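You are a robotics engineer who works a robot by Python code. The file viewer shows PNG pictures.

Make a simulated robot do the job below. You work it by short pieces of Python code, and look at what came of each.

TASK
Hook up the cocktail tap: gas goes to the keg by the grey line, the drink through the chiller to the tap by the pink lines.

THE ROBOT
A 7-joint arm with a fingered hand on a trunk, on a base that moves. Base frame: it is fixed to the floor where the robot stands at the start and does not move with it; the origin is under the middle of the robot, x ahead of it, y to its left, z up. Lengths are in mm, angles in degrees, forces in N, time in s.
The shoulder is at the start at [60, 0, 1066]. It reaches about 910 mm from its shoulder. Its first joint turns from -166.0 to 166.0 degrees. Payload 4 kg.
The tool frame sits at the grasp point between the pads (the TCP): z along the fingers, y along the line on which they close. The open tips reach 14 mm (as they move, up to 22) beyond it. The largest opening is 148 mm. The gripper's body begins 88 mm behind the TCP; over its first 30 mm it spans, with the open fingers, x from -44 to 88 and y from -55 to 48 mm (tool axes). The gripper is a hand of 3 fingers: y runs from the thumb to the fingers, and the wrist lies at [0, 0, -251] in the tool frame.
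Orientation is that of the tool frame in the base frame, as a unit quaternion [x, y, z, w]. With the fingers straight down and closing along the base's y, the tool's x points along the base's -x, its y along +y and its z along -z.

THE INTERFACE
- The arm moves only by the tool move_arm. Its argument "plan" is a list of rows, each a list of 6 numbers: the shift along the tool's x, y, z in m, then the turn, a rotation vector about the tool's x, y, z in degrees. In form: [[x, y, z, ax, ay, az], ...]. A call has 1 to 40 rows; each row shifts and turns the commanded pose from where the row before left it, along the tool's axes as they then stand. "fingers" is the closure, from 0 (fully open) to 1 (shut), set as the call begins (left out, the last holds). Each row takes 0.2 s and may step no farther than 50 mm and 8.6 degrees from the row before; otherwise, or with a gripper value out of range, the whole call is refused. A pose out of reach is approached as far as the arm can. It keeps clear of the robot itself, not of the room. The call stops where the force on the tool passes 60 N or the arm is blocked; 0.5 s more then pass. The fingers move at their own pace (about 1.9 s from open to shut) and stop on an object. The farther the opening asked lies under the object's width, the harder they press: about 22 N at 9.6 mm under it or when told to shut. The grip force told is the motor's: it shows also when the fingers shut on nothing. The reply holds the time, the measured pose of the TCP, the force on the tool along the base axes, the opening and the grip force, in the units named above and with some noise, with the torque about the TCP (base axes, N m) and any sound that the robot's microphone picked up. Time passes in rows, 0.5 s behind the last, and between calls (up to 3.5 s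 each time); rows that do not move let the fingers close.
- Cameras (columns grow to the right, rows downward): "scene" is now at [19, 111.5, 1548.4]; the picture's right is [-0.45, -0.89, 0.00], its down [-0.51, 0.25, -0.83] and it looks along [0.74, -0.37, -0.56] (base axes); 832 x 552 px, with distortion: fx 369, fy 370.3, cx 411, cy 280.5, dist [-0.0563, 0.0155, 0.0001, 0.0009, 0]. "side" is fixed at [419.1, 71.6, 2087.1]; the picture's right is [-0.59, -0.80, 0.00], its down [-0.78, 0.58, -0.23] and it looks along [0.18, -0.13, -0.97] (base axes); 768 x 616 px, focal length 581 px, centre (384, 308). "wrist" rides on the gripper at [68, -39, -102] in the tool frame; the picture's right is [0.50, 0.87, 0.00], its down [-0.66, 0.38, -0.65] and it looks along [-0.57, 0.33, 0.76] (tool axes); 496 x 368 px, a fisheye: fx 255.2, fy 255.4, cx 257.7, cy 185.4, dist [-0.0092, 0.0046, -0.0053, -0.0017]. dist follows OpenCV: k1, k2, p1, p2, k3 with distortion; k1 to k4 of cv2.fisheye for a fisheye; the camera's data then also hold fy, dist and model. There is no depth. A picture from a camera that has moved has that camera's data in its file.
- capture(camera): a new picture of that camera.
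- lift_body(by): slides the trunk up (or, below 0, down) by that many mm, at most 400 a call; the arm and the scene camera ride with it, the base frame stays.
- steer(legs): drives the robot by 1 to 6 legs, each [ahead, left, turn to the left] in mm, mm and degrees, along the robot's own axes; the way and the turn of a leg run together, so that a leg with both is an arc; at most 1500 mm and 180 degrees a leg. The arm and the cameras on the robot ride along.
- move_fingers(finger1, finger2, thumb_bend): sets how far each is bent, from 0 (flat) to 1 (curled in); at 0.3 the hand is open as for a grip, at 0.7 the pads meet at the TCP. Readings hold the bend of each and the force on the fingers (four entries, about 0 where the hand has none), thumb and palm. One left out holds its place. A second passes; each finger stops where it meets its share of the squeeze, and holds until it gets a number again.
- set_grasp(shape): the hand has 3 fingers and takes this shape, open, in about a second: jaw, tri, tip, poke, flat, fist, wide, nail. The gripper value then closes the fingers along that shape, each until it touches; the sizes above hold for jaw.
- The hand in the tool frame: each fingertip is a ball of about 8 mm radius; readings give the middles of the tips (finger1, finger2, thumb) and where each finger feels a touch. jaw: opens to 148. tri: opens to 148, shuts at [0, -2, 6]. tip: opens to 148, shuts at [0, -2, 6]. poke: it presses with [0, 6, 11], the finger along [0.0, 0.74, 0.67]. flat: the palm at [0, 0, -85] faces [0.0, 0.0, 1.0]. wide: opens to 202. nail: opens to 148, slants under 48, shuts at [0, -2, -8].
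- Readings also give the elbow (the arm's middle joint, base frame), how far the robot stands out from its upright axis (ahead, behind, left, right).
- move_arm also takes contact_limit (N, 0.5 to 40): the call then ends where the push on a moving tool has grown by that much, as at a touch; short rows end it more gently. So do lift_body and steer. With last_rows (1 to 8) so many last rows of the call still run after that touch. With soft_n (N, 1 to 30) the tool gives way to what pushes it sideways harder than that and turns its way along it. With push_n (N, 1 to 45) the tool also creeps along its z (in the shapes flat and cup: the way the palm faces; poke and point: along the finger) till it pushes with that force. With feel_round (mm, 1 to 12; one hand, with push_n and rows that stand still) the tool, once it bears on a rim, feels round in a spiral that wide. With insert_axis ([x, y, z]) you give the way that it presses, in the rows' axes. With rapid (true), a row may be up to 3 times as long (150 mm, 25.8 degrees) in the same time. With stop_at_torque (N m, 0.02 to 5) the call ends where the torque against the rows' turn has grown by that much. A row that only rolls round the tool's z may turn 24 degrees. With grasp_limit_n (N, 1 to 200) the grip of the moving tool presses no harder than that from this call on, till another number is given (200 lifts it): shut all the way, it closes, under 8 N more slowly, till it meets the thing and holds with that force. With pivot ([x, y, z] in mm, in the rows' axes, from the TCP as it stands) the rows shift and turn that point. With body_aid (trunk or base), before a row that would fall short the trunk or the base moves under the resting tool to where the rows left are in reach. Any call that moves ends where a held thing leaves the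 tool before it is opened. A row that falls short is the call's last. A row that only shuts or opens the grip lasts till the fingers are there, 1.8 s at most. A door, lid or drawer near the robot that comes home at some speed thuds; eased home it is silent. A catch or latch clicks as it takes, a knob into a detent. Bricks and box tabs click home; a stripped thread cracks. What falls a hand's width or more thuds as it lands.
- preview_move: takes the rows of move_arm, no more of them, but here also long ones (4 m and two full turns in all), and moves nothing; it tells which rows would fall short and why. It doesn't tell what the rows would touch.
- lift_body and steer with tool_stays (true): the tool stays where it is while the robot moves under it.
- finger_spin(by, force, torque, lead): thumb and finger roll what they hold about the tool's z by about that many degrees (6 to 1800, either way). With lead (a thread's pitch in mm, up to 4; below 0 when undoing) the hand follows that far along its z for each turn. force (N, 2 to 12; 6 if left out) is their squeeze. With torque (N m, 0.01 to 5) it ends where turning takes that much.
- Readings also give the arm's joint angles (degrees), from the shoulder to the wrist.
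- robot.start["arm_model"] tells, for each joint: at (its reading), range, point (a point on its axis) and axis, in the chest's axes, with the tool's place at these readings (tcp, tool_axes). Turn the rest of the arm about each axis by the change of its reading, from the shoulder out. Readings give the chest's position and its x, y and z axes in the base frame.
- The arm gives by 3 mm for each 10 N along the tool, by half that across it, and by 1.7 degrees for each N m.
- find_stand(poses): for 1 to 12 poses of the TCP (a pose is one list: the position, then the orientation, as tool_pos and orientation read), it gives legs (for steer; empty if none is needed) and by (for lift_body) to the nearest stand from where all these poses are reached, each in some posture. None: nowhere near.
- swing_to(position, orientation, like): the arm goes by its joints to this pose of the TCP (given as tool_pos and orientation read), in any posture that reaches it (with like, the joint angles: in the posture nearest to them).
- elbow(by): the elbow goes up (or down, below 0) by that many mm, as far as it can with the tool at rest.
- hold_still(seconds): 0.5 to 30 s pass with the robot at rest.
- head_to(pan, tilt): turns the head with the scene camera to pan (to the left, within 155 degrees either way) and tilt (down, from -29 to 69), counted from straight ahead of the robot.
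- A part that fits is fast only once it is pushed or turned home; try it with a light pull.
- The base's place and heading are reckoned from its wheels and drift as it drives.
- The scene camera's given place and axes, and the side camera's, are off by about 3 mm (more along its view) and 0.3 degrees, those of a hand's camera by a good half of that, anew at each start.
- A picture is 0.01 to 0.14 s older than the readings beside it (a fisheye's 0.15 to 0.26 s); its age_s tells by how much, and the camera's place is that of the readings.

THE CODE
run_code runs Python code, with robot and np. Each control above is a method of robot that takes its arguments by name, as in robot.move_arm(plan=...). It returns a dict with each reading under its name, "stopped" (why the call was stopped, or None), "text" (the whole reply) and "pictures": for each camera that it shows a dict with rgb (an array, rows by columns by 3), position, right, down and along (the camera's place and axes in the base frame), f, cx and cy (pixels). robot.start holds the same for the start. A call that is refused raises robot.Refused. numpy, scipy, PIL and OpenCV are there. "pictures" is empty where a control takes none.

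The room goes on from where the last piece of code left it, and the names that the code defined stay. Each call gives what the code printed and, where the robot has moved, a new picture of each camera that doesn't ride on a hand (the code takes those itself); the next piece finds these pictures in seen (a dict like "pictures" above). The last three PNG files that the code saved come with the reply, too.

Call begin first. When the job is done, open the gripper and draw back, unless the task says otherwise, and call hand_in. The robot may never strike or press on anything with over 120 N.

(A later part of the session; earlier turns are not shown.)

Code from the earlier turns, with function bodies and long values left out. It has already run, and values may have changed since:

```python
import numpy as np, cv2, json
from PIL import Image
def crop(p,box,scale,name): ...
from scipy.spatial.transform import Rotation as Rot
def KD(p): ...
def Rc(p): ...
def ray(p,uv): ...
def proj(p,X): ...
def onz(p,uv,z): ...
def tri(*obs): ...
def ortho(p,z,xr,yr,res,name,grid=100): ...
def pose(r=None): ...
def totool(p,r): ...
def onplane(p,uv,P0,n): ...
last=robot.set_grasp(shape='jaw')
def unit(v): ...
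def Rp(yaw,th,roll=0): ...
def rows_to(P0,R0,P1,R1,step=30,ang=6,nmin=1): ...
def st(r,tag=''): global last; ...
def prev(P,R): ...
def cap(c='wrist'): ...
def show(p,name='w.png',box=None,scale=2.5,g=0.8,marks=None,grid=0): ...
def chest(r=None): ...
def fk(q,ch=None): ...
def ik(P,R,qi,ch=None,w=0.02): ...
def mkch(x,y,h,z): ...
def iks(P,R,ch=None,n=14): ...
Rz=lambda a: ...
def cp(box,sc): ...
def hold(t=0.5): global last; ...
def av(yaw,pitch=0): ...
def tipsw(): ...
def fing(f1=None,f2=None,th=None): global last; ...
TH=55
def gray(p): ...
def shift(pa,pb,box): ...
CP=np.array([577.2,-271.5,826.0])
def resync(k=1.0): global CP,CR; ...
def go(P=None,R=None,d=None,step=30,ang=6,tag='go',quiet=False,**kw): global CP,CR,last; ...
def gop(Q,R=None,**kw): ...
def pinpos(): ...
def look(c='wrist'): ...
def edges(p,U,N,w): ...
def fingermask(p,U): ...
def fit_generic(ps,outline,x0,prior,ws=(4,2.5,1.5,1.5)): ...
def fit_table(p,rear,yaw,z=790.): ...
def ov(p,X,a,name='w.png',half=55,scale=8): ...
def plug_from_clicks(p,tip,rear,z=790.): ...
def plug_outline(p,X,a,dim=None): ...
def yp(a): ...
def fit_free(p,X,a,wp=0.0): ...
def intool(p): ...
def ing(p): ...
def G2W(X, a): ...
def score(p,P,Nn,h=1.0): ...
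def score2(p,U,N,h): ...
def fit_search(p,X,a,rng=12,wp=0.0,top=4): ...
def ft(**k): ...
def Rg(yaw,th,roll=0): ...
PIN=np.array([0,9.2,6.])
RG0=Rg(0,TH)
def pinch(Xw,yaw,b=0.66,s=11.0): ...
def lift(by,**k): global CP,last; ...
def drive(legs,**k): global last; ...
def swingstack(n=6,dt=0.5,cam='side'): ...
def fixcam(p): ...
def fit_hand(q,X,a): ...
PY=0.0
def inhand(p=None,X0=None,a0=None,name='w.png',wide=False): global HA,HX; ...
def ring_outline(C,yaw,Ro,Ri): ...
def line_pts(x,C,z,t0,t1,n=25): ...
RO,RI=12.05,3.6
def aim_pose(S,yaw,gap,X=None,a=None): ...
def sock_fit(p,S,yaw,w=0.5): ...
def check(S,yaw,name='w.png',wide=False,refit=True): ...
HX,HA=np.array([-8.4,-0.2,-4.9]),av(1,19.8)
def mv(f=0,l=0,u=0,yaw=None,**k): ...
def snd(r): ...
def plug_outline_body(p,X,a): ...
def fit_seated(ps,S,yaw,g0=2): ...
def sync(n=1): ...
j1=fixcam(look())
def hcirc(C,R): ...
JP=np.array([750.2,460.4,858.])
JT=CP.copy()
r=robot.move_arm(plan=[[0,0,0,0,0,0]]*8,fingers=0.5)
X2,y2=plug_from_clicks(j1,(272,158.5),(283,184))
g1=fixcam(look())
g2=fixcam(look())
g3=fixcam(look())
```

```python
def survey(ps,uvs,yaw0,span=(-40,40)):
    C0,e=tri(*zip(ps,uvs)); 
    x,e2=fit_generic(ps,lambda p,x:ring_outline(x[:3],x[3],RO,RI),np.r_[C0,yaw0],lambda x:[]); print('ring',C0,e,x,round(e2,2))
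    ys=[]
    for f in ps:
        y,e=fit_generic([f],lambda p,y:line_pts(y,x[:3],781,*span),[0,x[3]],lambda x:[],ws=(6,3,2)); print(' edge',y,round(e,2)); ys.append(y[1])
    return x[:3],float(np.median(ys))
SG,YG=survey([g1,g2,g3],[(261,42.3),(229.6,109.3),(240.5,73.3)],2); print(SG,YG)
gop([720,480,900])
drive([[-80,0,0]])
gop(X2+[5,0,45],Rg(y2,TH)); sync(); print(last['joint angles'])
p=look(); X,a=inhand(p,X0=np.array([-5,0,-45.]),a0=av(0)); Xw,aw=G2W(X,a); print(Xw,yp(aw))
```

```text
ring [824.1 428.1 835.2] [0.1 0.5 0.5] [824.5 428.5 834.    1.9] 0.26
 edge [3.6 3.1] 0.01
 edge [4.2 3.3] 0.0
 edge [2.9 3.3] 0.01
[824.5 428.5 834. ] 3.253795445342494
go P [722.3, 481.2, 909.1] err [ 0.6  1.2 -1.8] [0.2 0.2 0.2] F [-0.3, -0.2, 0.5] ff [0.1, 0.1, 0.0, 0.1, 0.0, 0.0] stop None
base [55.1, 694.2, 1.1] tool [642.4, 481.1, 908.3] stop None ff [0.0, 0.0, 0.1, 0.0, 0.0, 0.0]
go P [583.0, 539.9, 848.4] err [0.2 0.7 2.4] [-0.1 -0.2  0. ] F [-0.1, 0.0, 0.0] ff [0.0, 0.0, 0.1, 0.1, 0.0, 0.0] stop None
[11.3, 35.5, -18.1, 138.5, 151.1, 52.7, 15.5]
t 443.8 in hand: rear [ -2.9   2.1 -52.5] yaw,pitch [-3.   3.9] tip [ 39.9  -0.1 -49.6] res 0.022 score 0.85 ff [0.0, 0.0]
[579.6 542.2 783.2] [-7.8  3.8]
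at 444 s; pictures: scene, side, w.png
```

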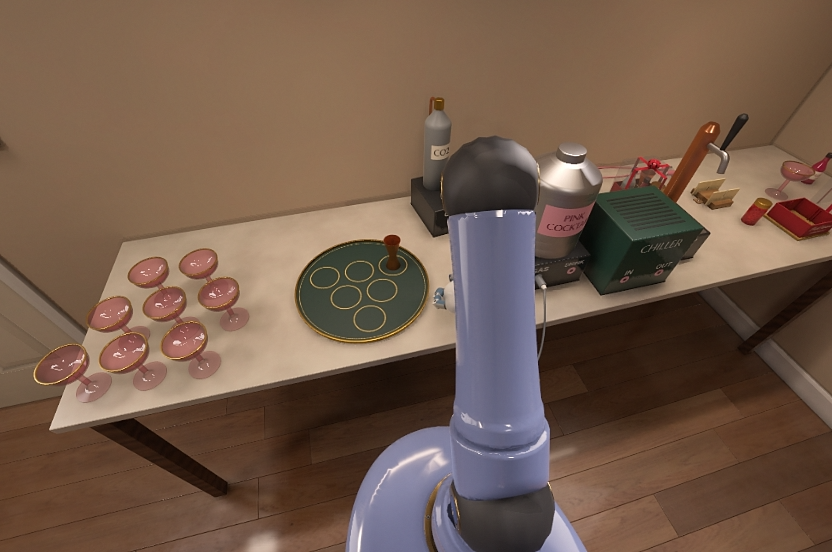

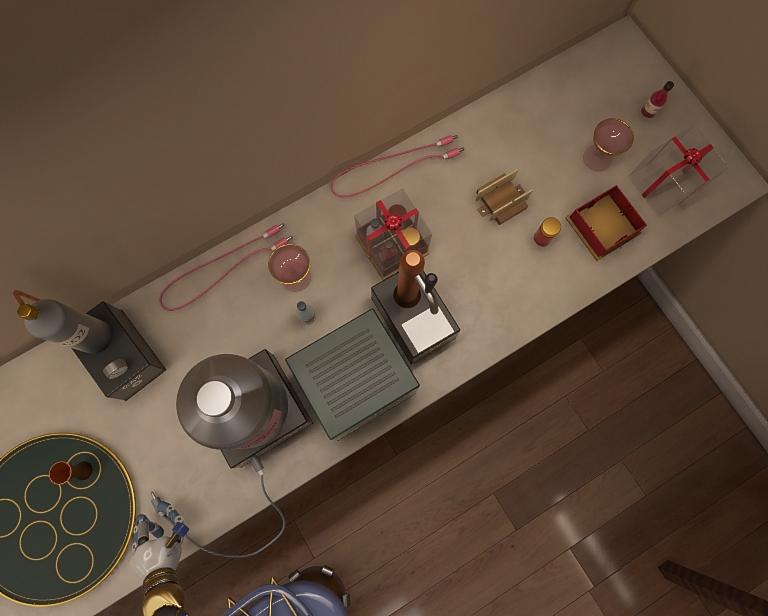

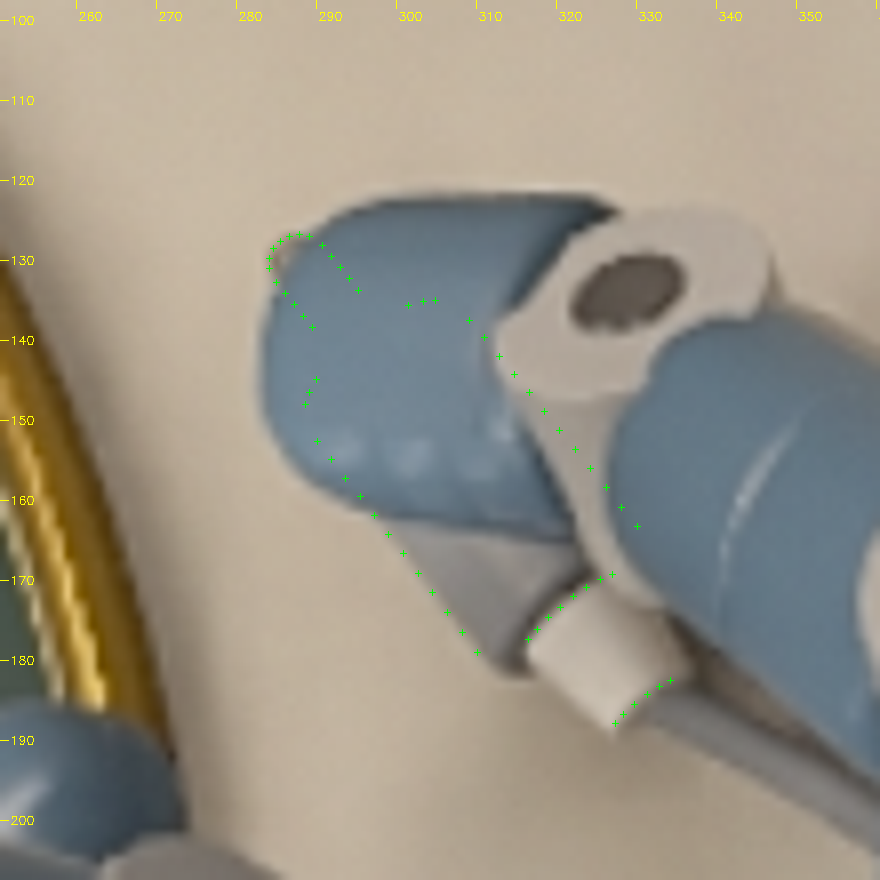

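```python
lift(min(70,last['trunk travel left (down, up)'][1]-10),tool_stays=True)
def table_plug(p,Xg,yaw,name='w.png',zg=790):
    f=fixcam(p); X,a,e,sc=fit_search(f,np.array(Xg,float),av(yaw),rng=14,wp=0.05); print('plug',X,yp(a),round(e,2),round(sc,2))
    if name: ov(f,X,a,name)
    return X,yp(a)[0]
gop(X2+[-5,-18,28],Rg(-6,TH)); sync(); print(last['joint angles'])
Xw,yw=table_plug(look(),X2,-7)
```

```text
lift [582.8, 540.0, 848.3] [-554.0, 36.0] None
go P [571.4, 520.7, 829.6] err [-1.4 -0.5  0.6] [ 0.1 -0.   0.2] F [-0.2, -0.3, -0.2] ff [0.0, 0.0, 0.0, 0.0, 0.0, 0.0] stop None
[14.5, 53.7, -17.2, 133.2, 155.0, 65.3, 12.4]
plug [575.8 538.7 790.4] [-5.3  0.4] 0.04 1.37
at 448 s; pictures: scene, side, w.png
```

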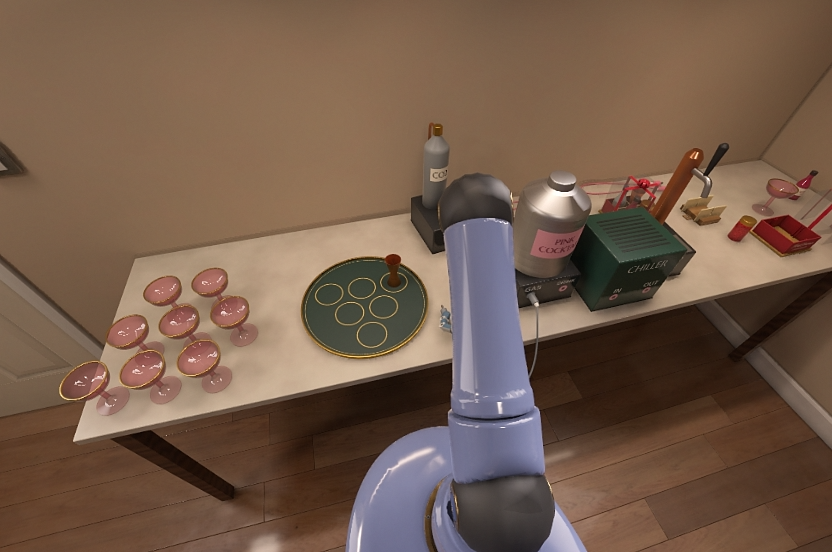

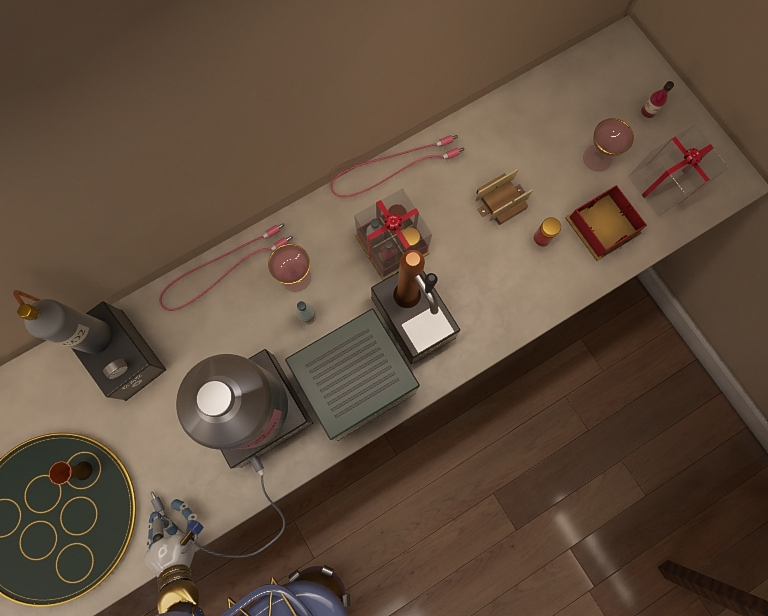

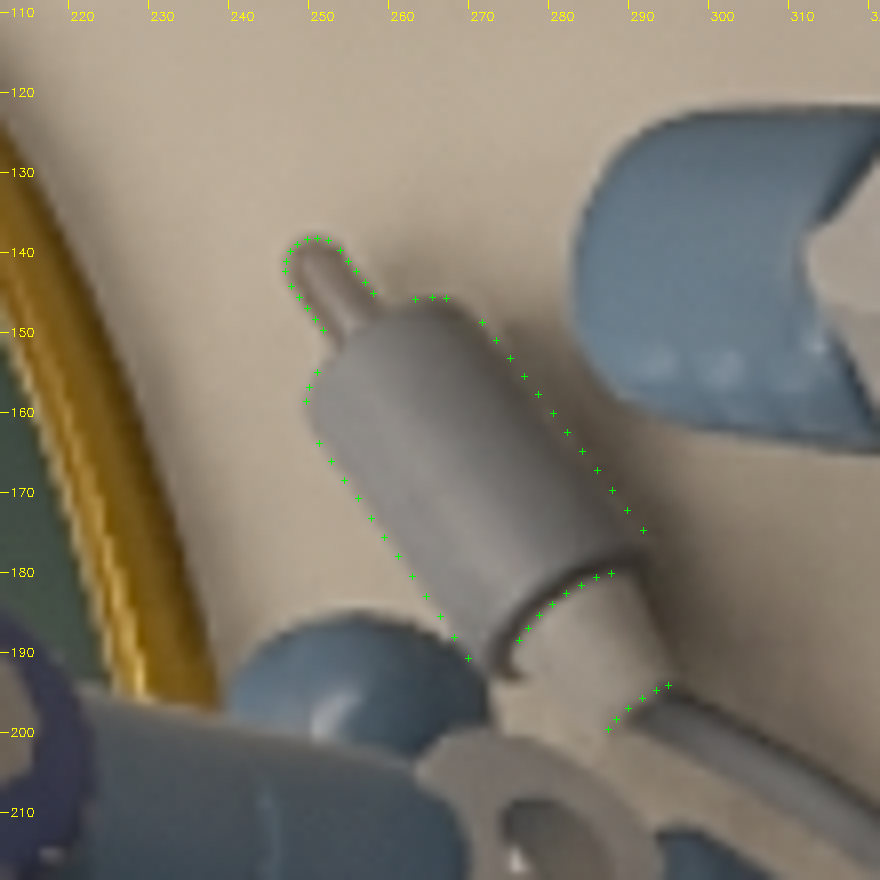

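```python
def pinch(Xw,yaw,b=0.684,s=11.0,th=None):
    Q=Xw+s*av(yaw)
    gop(Q+[0,0,25],Rg(yaw,th or TH),step=6,quiet=True)
    gop(Q+[0,0,7],step=3,quiet=True)
    fing(0.632,0.632,None)
    r=go(d=[0,0,-11],step=0.8,contact_limit=2.0); print(last.get('touch'))
    go(d=[0,0,1.0],quiet=True)
    fing(b,b,None); print(last.get('touch'))
    go(d=[0,0,10],step=3)
    inhand(X0=np.array([-s,0,-3.]),a0=av(0),wide=True)
pinch(Xw,yw)
```

```text
fing [0.63, 0.63, 1.0] [[17.6, 10.9, 6.4], [-17.9, 10.7, 5.6], [-0.1, 28.0, -39.2]] ff [0.0, 0.0, 0.1, 0.0, 0.0, 0.0] grip 0.1 F [-0.3, -0.4, -1.4]
go P [588.4, 538.2, 799.5] err [1.3 0.5 2.1] [-0.3  0.1 -0.2] F [0.6, -0.3, 1.8] ff [0.8, 1.7, 0.0, 0.0, 0.0, 0.1] stop stopped in row 13: the force on the tool changed by as much as was asked; the commanded pose now lies on the row's line, as far along as the tool got
[[21.0, 18.2, 10.0], [-20.4, 18.1, 9.9], None]
go P [589.4, 537.6, 801.6] err [ 1.  -0.6  1.1] [0.2 0.  0. ] F [0.0, 0.8, 0.4] ff [0.0, 0.4, 0.0, 0.0, 0.0, 0.1] stop stopped in row 1: the held thing left the tool; the commanded pose is now the measured one
fing [0.69, 0.62, 0.99] [[10.6, 4.6, 5.6], [-17.8, 9.0, 10.9], [-0.4, 27.6, -38.7]] ff [8.4, 10.5, 0.1, 0.0, 0.0, 0.1] grip 9.3 F [-0.7, 0.0, 1.3]
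[[4.9, 6.6, 8.4], [-12.4, 9.7, 10.8], None]
go P [587.5, 537.3, 811.3] err [-1.9 -0.3 -0.3] [-0.1 -0.1  0.1] F [0.2, -0.1, -0.4] ff [7.3, 7.5, 0.0, 0.1, 0.0, 0.0] stop None
t 459.2 in hand: rear [-7.3  5.  -0.4] yaw,pitch [-8.2  1.1] tip [35.2 -1.2  0.4] res 0.071 score 1.19 ff [7.4, 7.6]
at 459 s; pictures: scene, side, w.png
```

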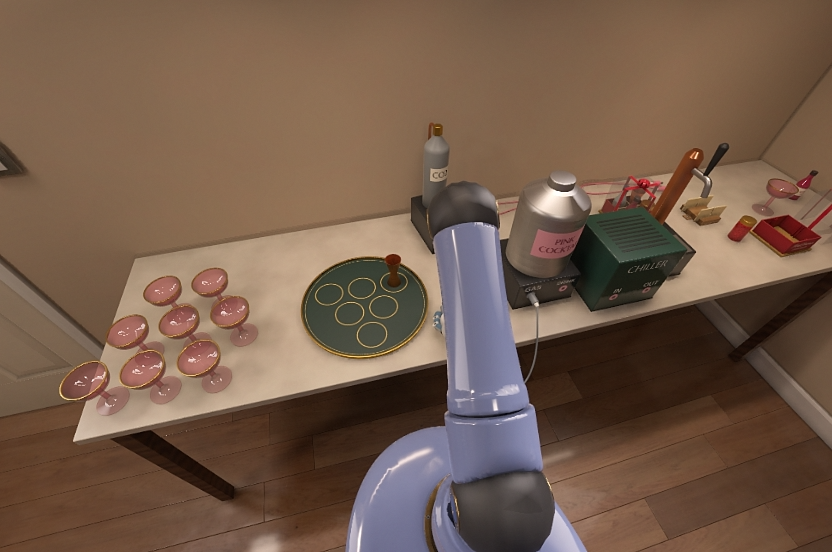

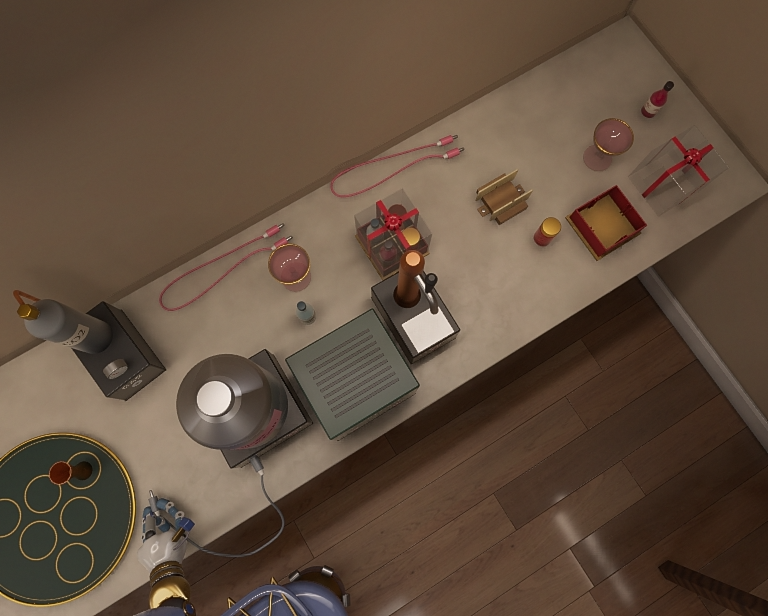

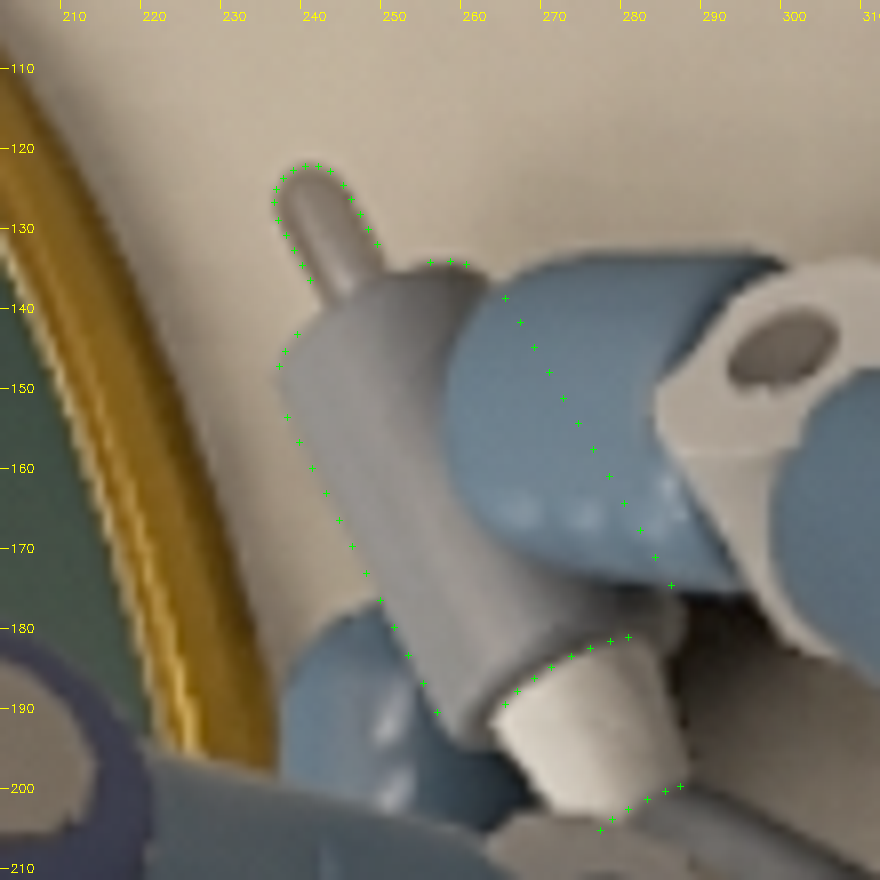

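```python
go(d=[0,0,-9],step=2)
fing(0.61,0.61,None)
go(d=[0,0,4],step=2); sync()
X,a=inhand(X0=np.array([-9,3,-5.]),a0=av(-5),name=None); Xw,aw=G2W(X,a); yw=yp(aw)[0]; print(Xw,yw)
def pinch(Xw,yaw,b=0.684,s=11.0,th=None,up=25):
    global PY
    Q=Xw+s*av(yaw)
    gop(Q+[0,0,up],Rg(yaw,th or TH),step=6,quiet=True)
    gop(Q+[0,0,7],step=3,quiet=True)
    fing(0.635,0.635,None)
    r=go(d=[0,0,-11],step=0.8,contact_limit=1.5); print(last.get('touch'))
    for i in range(4):
        hold()
        if max(last['finger forces'][:2])<0.25 and i>0: break
        go(d=[0,0,0.7],quiet=True)
    fing(b,b,None); print(last.get('touch'))
    go(d=[0,0,10],step=3)
    t=np.array(last['fingertips']); PY=-(t[0,0]+t[1,0])/2
    inhand(X0=np.array([-s,PY,-3.]),a0=av(0),wide=True)
pinch(Xw,yw,up=8)
```

```text
go P [589.2, 538.8, 802.5] err [-0.2  1.2 -0.1] [-0.2 -0.1  0.2] F [-1.0, -1.1, 1.9] ff [7.5, 9.2, 0.0, 0.1, 0.1, 0.0] stop None
fing [0.62, 0.63, 1.0] [[20.7, 12.6, 5.7], [-18.1, 11.0, 6.3], [0.6, 28.4, -39.5]] ff [0.1, 0.0, 0.0, 0.1, 0.0, 0.1] grip 0.0 F [0.4, 0.8, -0.6]
go P [588.4, 537.8, 806.3] err [-1.   0.2 -0.3] [-0.1  0.1  0.1] F [-0.3, 0.0, 0.0] ff [0.1, 0.0, 0.0, 0.0, 0.1, 0.0] stop None
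t 464.3 in hand: rear [-8.4  2.3 -5.8] yaw,pitch [-8.5  1.3] tip [34.1 -4.  -4.8] res 0.116 score 1.42 ff [0.0, 0.0]
[580.4 540.8 789.8] -13.997833110824708
fing [0.63, 0.63, 0.99] [[18.7, 10.4, 5.7], [-18.2, 10.7, 6.1], [0.3, 28.6, -39.0]] ff [0.0, 0.0, 0.1, 0.0, 0.0, 0.0] grip 0.2 F [0.5, -0.3, -0.3]
go P [593.1, 537.6, 800.0] err [ 1.6 -0.4  3.3] [-0.2 -0.1 -0.2] F [0.9, -0.7, 3.0] ff [1.6, 0.8, 0.0, 0.0, 0.0, 0.1] stop stopped in row 14: the force on the tool changed by as much as was asked; the commanded pose now lies on the row's line, as far along as the tool got
[[21.1, 17.2, 10.9], [-20.7, 17.9, 11.3], None]
go P [592.9, 536.5, 800.6] err [-0.2 -1.1 -0.1] [-0.   0.   0.1] F [0.0, 0.2, 0.7] ff [0.1, 0.0, 0.0, 0.0, 0.1, 0.0] stop stopped in row 1: the held thing left the tool; the commanded pose is now the measured one
fing [0.67, 0.62, 0.99] [[10.9, 5.4, 7.3], [-18.6, 7.1, 9.3], [-0.7, 27.5, -39.0]] ff [7.5, 7.5, 0.0, 0.0, 0.0, 0.0] grip 7.6 F [-0.6, 0.2, 0.1]
[[5.2, 6.6, 9.0], [-11.9, 7.6, 9.1], None]
go P [592.8, 537.4, 811.3] err [-0.1  0.9  0.7] [ 0.  0. -0.] F [-0.5, -0.7, 0.0] ff [7.5, 7.3, 0.0, 0.1, 0.0, 0.1] stop None
t 476.2 in hand: rear [-10.    4.6   1.6] yaw,pitch [-8.7 -1.3] tip [32.5 -1.9  0.6] res 0.049 score 1.26 ff [7.5, 7.4]
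at 476 s; pictures: scene, side, w.png
```

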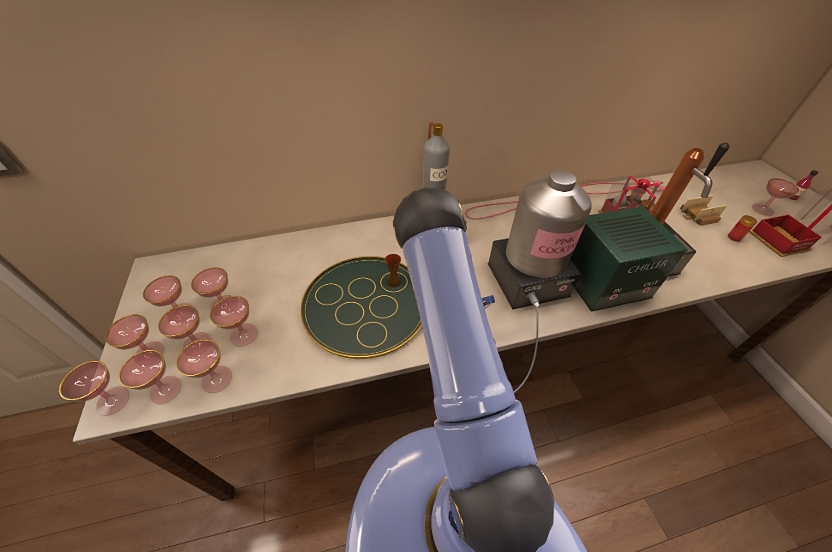

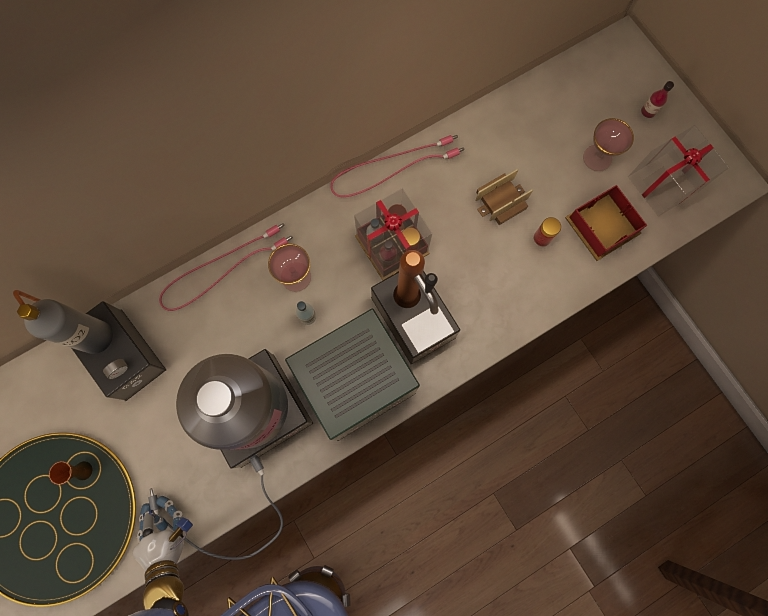

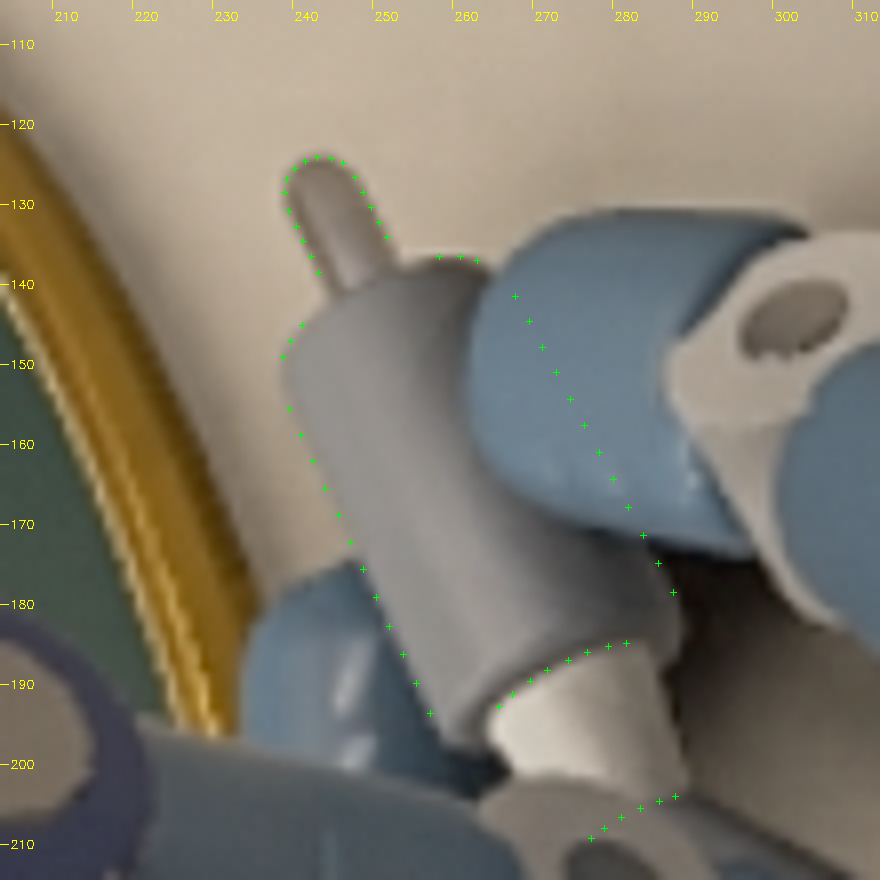

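```python
def aim_pose(S,yaw,gap,roll=0,X=None,a=None):
    X=HX if X is None else X; a=HA if a is None else a
    y,pt=yp(a)
    M=Rz(yaw)@Rot.from_euler('x',roll,degrees=True).as_matrix()@Rot.from_euler('y',pt,degrees=True).as_matrix()@Rz(-y)
    return np.array(S)-gap*av(yaw)-M@(X+45.8*a),M@RG0
SY=3.2; S=SG.copy()
gop([610,520,850],Rg(0,55),step=8)
Q,R=aim_pose(S,SY,45,roll=-25); print('wrist',Q+R@[0,0,-251],'at end',Q+60*av(SY)+R@[0,0,-251])
gop(Q+[0,10,10],R,step=10); sync(); print(last['joint angles'])
inhand(X0=HX,a0=HA,name=None)
Q,R=aim_pose(S,SY,14,roll=-25); gop(Q,R,step=6)
S,d=check(S,SY)
```

```text
go P [610.0, 521.1, 861.6] err [-0.4  1.1  0.6] [-0.1  0.3 -0.1] F [0.4, 0.0, -0.8] ff [7.4, 7.5, 0.0, 0.0, 0.0, 0.1] stop None
wrist [536.9 439.9 973.6] at end [596.8 443.2 973.6]
go P [744.4, 435.5, 854.6] err [-0.1  0.1  0.6] [-0.1  0.  -0.2] F [0.0, 0.4, 0.4] ff [7.5, 7.6, 0.0, 0.1, 0.0, 0.0] stop None
[6.7, 64.2, -32.4, 94.9, 140.7, 47.1, 16.3]
t 482.6 in hand: rear [-7.6  8.3 -2.5] yaw,pitch [-13.7   3.5] tip [34.1 -1.9  0.1] res 0.082 score 1.22 ff [7.5, 7.5]
go P [775.6, 426.0, 847.7] err [ 0.3  0.4 -0.6] [0.  0.  0.1] F [-0.1, 0.5, -0.2] ff [7.4, 7.5, 0.0, 0.0, 0.0, 0.0] stop None
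t 484.8 in hand: rear [-9.3  6.9 -0.5] yaw,pitch [-10.8  -0.2] tip [33.  -1.2 -0.6] res 0.112 score 1.01 ff [7.4, 7.5]
  socket [826.  430.9 832. ] 1.7 0.18 tip-socket (fwd,left,up) [-16.9  -2.1   1.1] axis [ 1.1 -4.6] F [0.0, -0.6, -0.1]
at 485 s; pictures: scene, side, w.png
```

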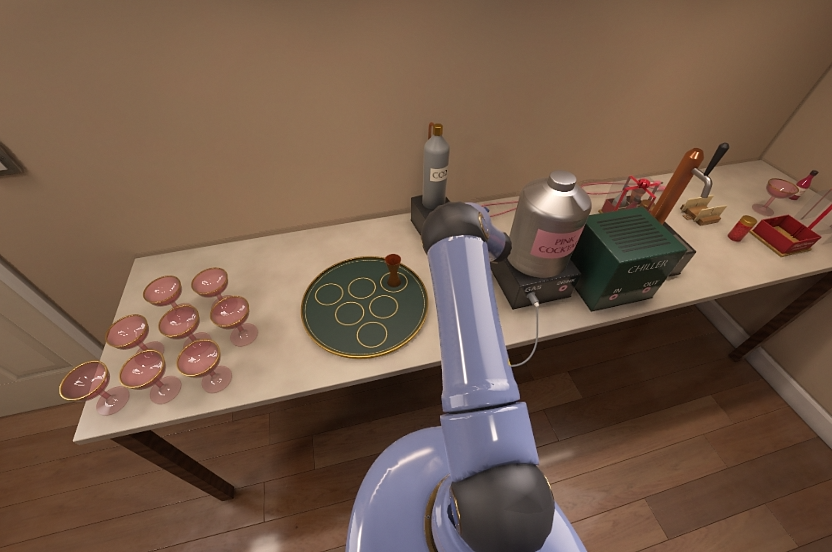

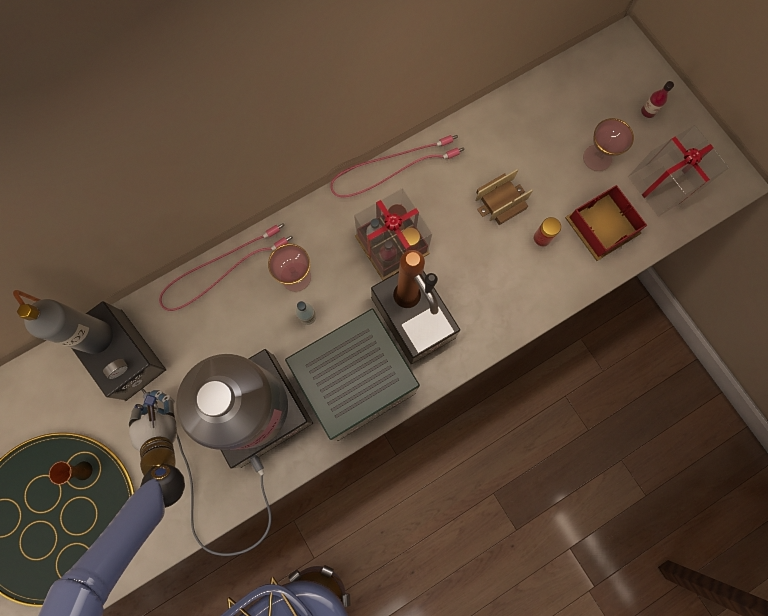

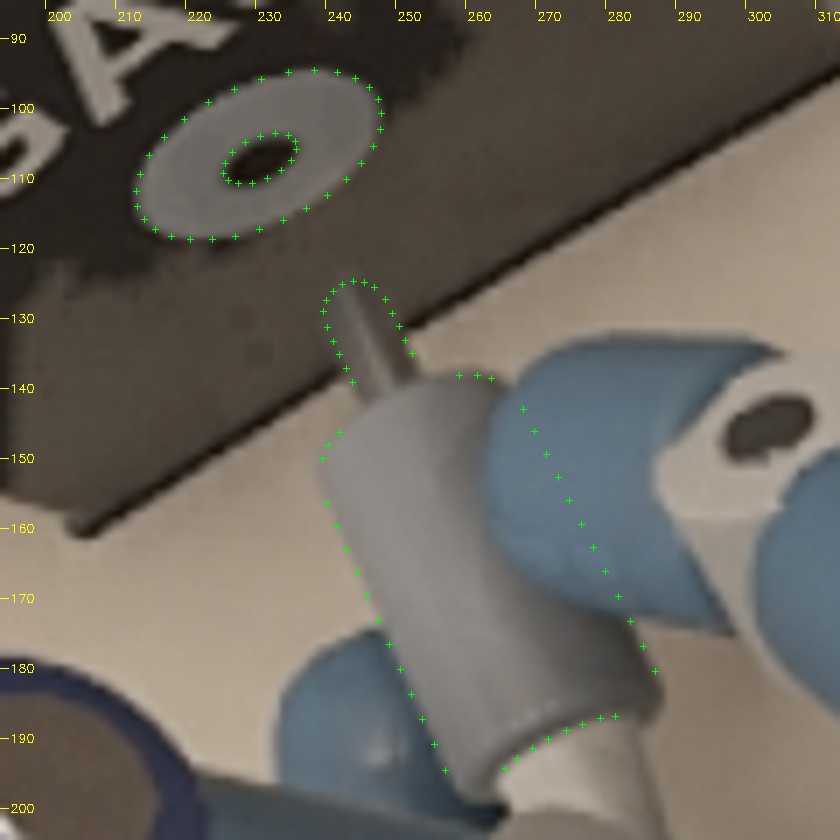

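```python
def touchmid():
    t=last.get('touch')
    if t and t[0] is not None and t[1] is not None: return RG0@((np.array(t[0])+np.array(t[1]))/2-PIN)
    return None
def plug_outline_h(p,X,a):
    P,N=plug_outline(p,X,a); return P[:-6],N[:-6]
def fit_hand(q,X,a):
    tm=touchmid()
    def pr(x):
        aa=av(x[3],x[4])
        if tm is None: return 0.01*(x[:3]-X)
        c=x[:3]+aa*((tm-x[:3])@aa)
        return np.r_[0.01*(x[:3]-X),0.6*(c-tm)]
    x,e=fit_generic([q],lambda p,x:plug_outline_h(p,x[:3],av(x[3],x[4])),np.r_[X,yp(a)],pr,ws=(5,3,2,1.5,1.2))
    return x[:3],av(x[3],x[4]),e
print(touchmid())
for i in range(2): S,d=check(S,SY,name=None)
Q,R=aim_pose(S,SY,5,roll=-25); gop(Q,R,step=3)
S,d=check(S,SY)
```

```text
[ 3.3  4.1 -1.1]
t 485.3 in hand: rear [-9.3  6.8 -0.5] yaw,pitch [-10.5  -0.5] tip [33.  -1.  -0.8] res 0.126 score 1.03 ff [7.4, 7.5]
  socket [826.4 431.2 831.3] 1.71 0.23 tip-socket (fwd,left,up) [-17.4  -2.2   1.5] axis [ 1.3 -4.9] F [-0.7, 0.2, -0.9]
t 485.8 in hand: rear [-9.3  6.8 -0.4] yaw,pitch [-10.5  -0.3] tip [33.  -1.1 -0.7] res 0.137 score 1.03 ff [7.4, 7.5]
  socket [826.5 431.2 831.2] 1.71 0.22 tip-socket (fwd,left,up) [-17.4  -2.3   1.8] axis [ 1.4 -4.8] F [0.6, -0.1, -0.6]
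go P [785.8, 429.5, 843.9] err [-0.6  0.1  0.3] [ 0.4 -0.   0.1] F [-0.5, -0.5, 0.2] ff [7.4, 7.5, 0.0, 0.0, 0.1, 0.1] stop None
t 487.7 in hand: rear [-7.7  8.2 -2.5] yaw,pitch [-14.3   4.7] tip [33.9 -2.3  1. ] res 0.177 score 1.11 ff [7.4, 7.6]
  socket [826.4 430.8 831.6] 1.63 0.18 tip-socket (fwd,left,up) [-3.8  0.3  2. ] axis [-1.2  6.2] F [-0.2, 0.6, -0.3]
at 488 s; pictures: scene, side, w.png
```

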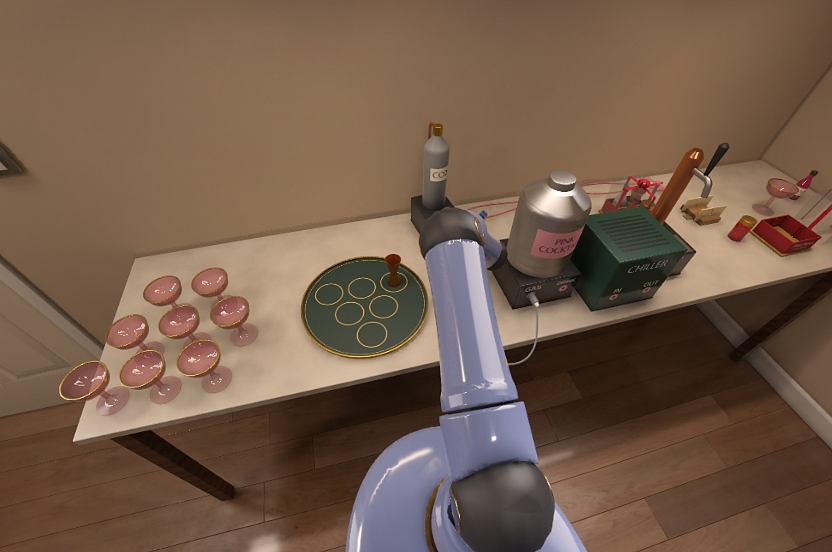

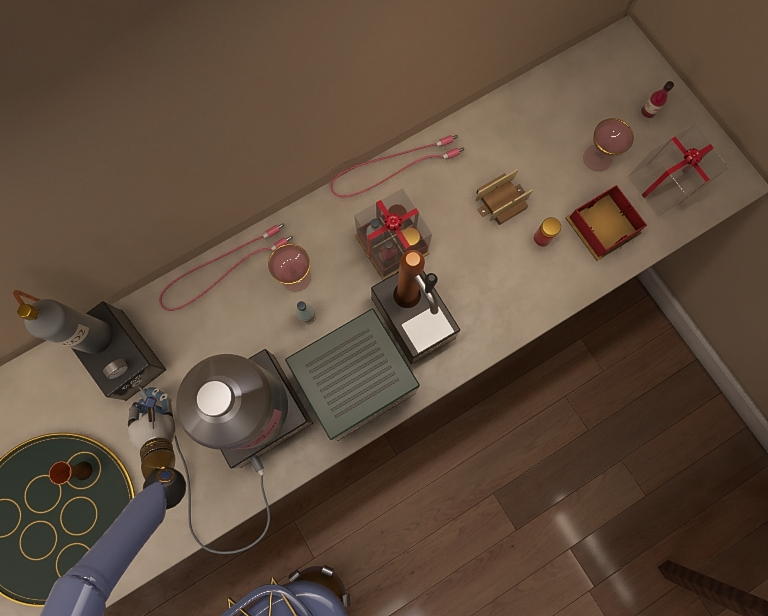

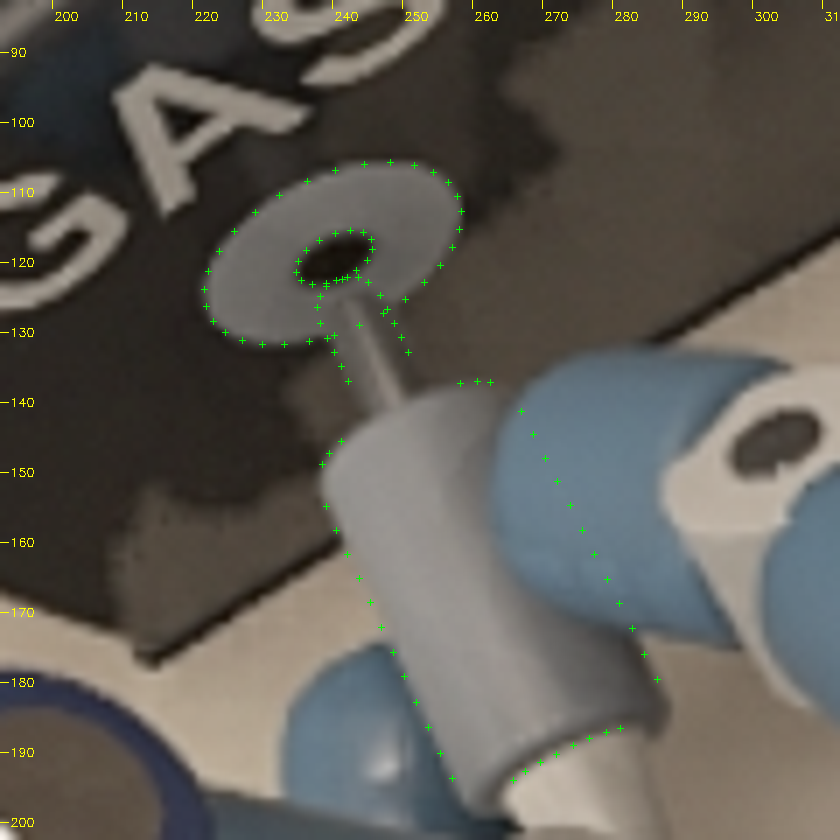

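```python
HX,HA=np.array([-9.3,6.8,-0.5]),av(-10.5,-0.2)
P0=CP.copy(); pA=look()
r=mv(13,0,0.3,step=0.7,contact_limit=3); print((CP-P0)@Rz(SY)); snd(r); print(last['fingertips'])
pB=look()
Image.fromarray(np.hstack([show(p,None,box=(200,90,320,210),scale=6) for p in (pA,pB)])).save('w.png')
```

```text
go P [796.8, 431.1, 843.2] err [-2.6  1.  -0.7] [ 0.2 -0.   0. ] F [-1.7, -0.6, 0.1] ff [7.6, 7.6, 0.0, 0.0, 0.1, 0.0] stop stopped in row 19: the force on the tool changed by as much as was asked; the commanded pose now lies on the row's line, as far along as the tool got
[10.5  1.1 -0.4]
[[8.8, 7.6, 7.3], [-19.8, 7.1, 10.0], [0.0, 28.1, -38.0]]
at 493 s; pictures: scene, side, w.png
```

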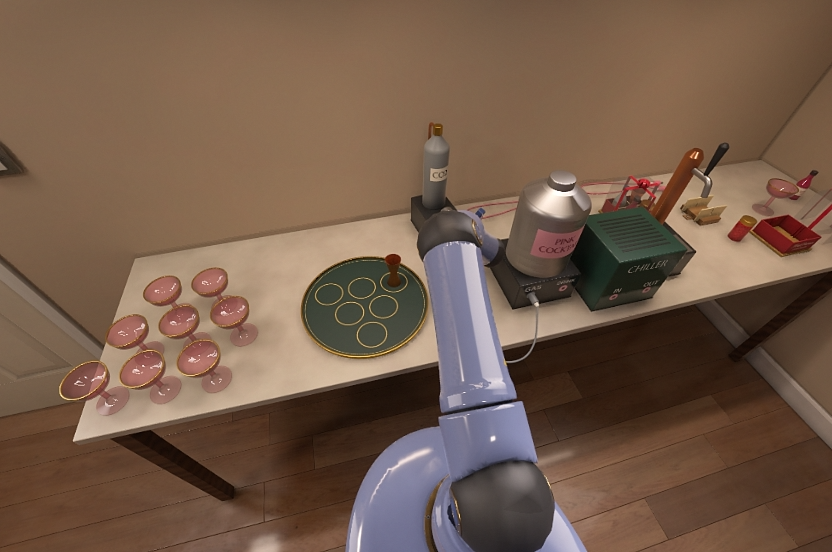

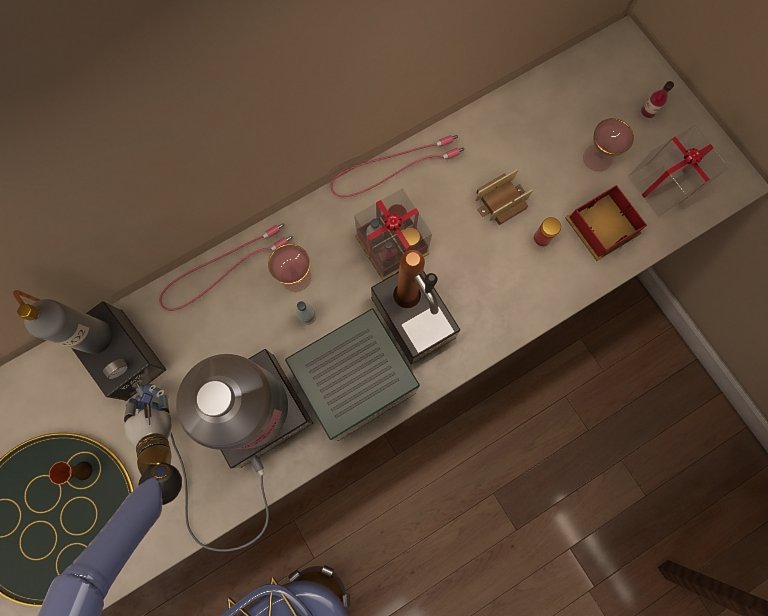

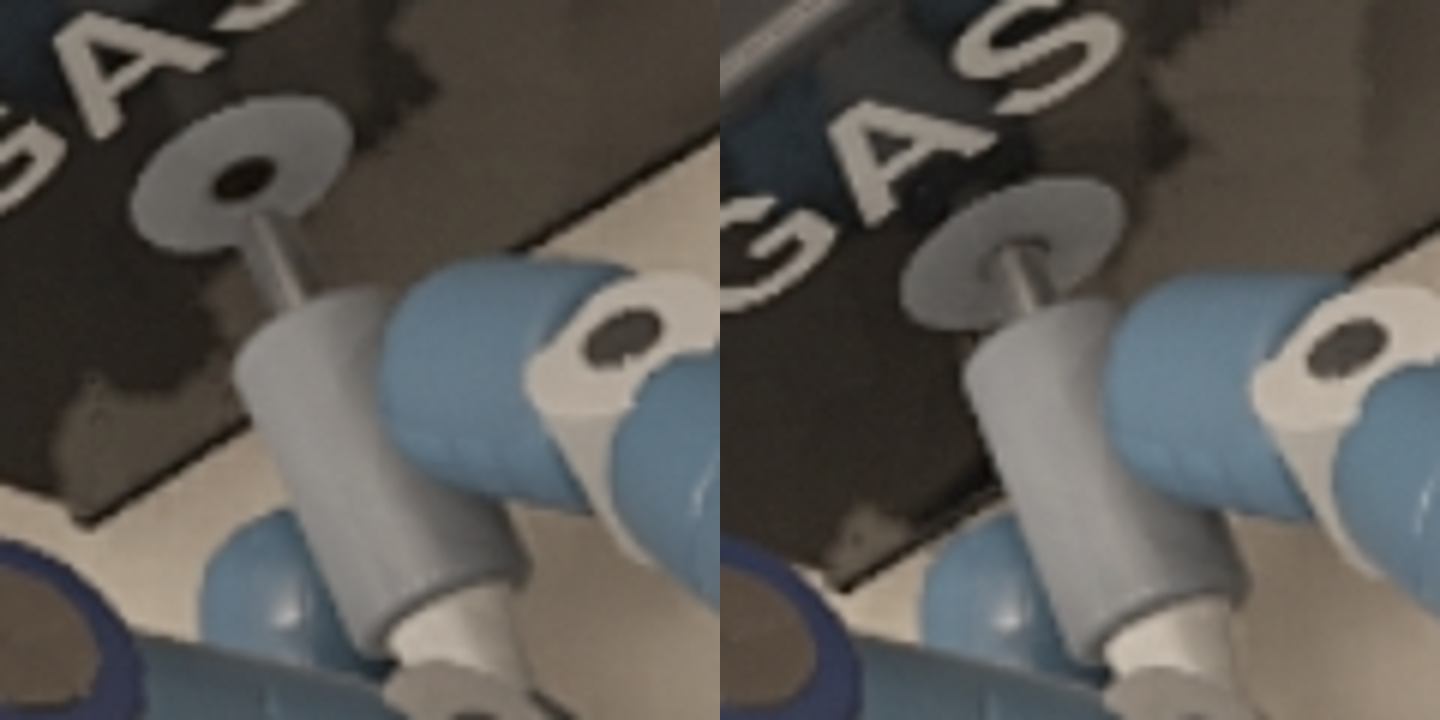

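```python
P0=CP.copy()
r=mv(12,0,1.0,step=0.7,contact_limit=6); print((CP-P0)@Rz(SY)); snd(r); print(last['fingertips'])
pB=look(); show(pB,'w.png',box=(200,100,320,220),scale=6); print(last['force'])
```

```text
go P [799.7, 430.8, 844.6] err [-9.1 -1.   0.4] [-0.1  0.3 -0.1] F [-0.4, -0.3, 0.1] ff [8.4, 7.3, 0.0, 0.1, 0.0, 0.0] stop stopped in row 11: the force on the tool changed by as much as was asked; the commanded pose now lies on the row's line, as far along as the tool got
[ 2.9 -0.5  1.4]
[[8.9, 8.9, 6.8], [-20.1, 7.1, 9.4], [-0.4, 28.2, -38.7]]
[-0.4, -0.7, -0.4]
at 497 s; pictures: scene, side, w.png
```

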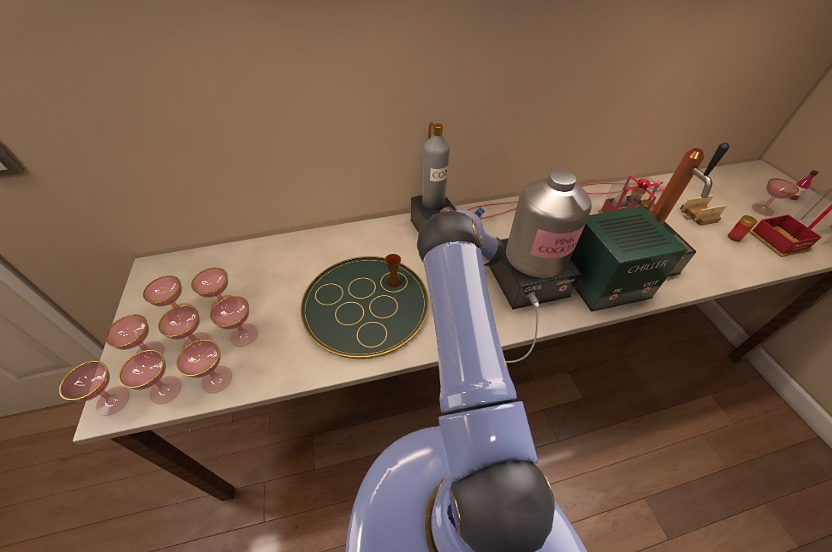

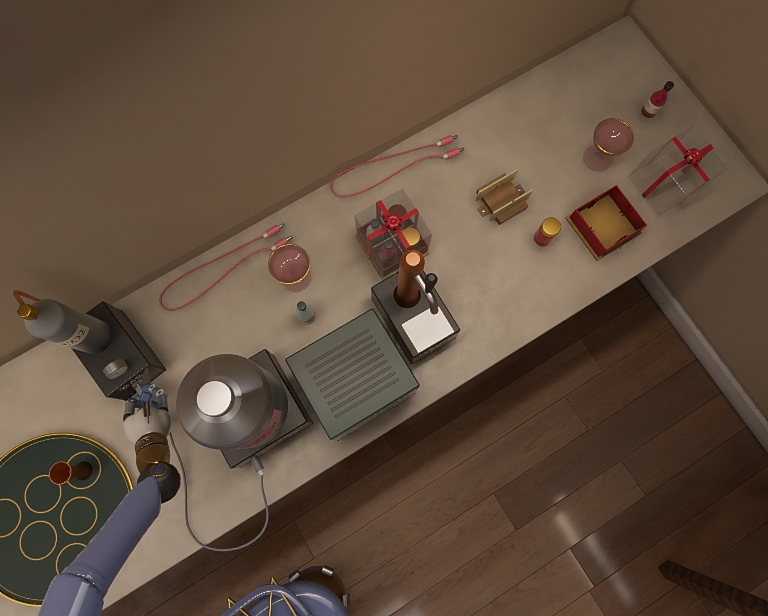

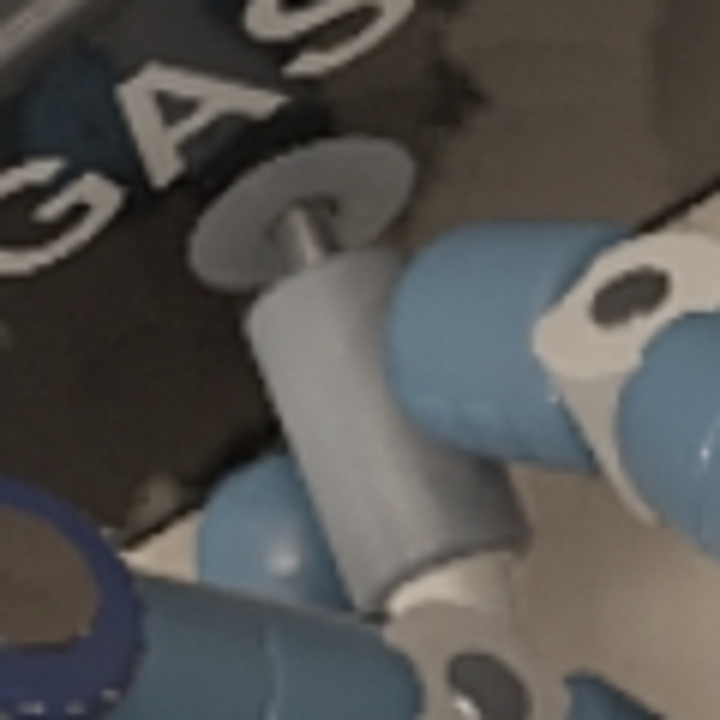

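```python
P0=CP.copy()
r=mv(12,0,0.8,step=0.7,contact_limit=10); print((CP-P0)@Rz(SY)); snd(r); print(last['fingertips'])
pB=look(); show(pB,'w.png',box=(200,100,320,220),scale=6); print(last['force'])
```

```text
go P [808.8, 434.1, 844.6] err [-2.9  2.6 -0.8] [0.3 0.1 0.1] F [-1.2, 3.2, 3.5] ff [5.0, 3.5, 0.0, 0.0, 0.1, 0.0] stop stopped in row 17: the held thing left the tool; the commanded pose is now the measured one
[9.3 2.8 0. ]
[[13.7, 6.3, 8.4], [-13.3, 5.8, 8.5], [-0.4, 28.2, -39.6]]
[0.4, 0.6, 4.2]
at 501 s; pictures: scene, side, w.png
```

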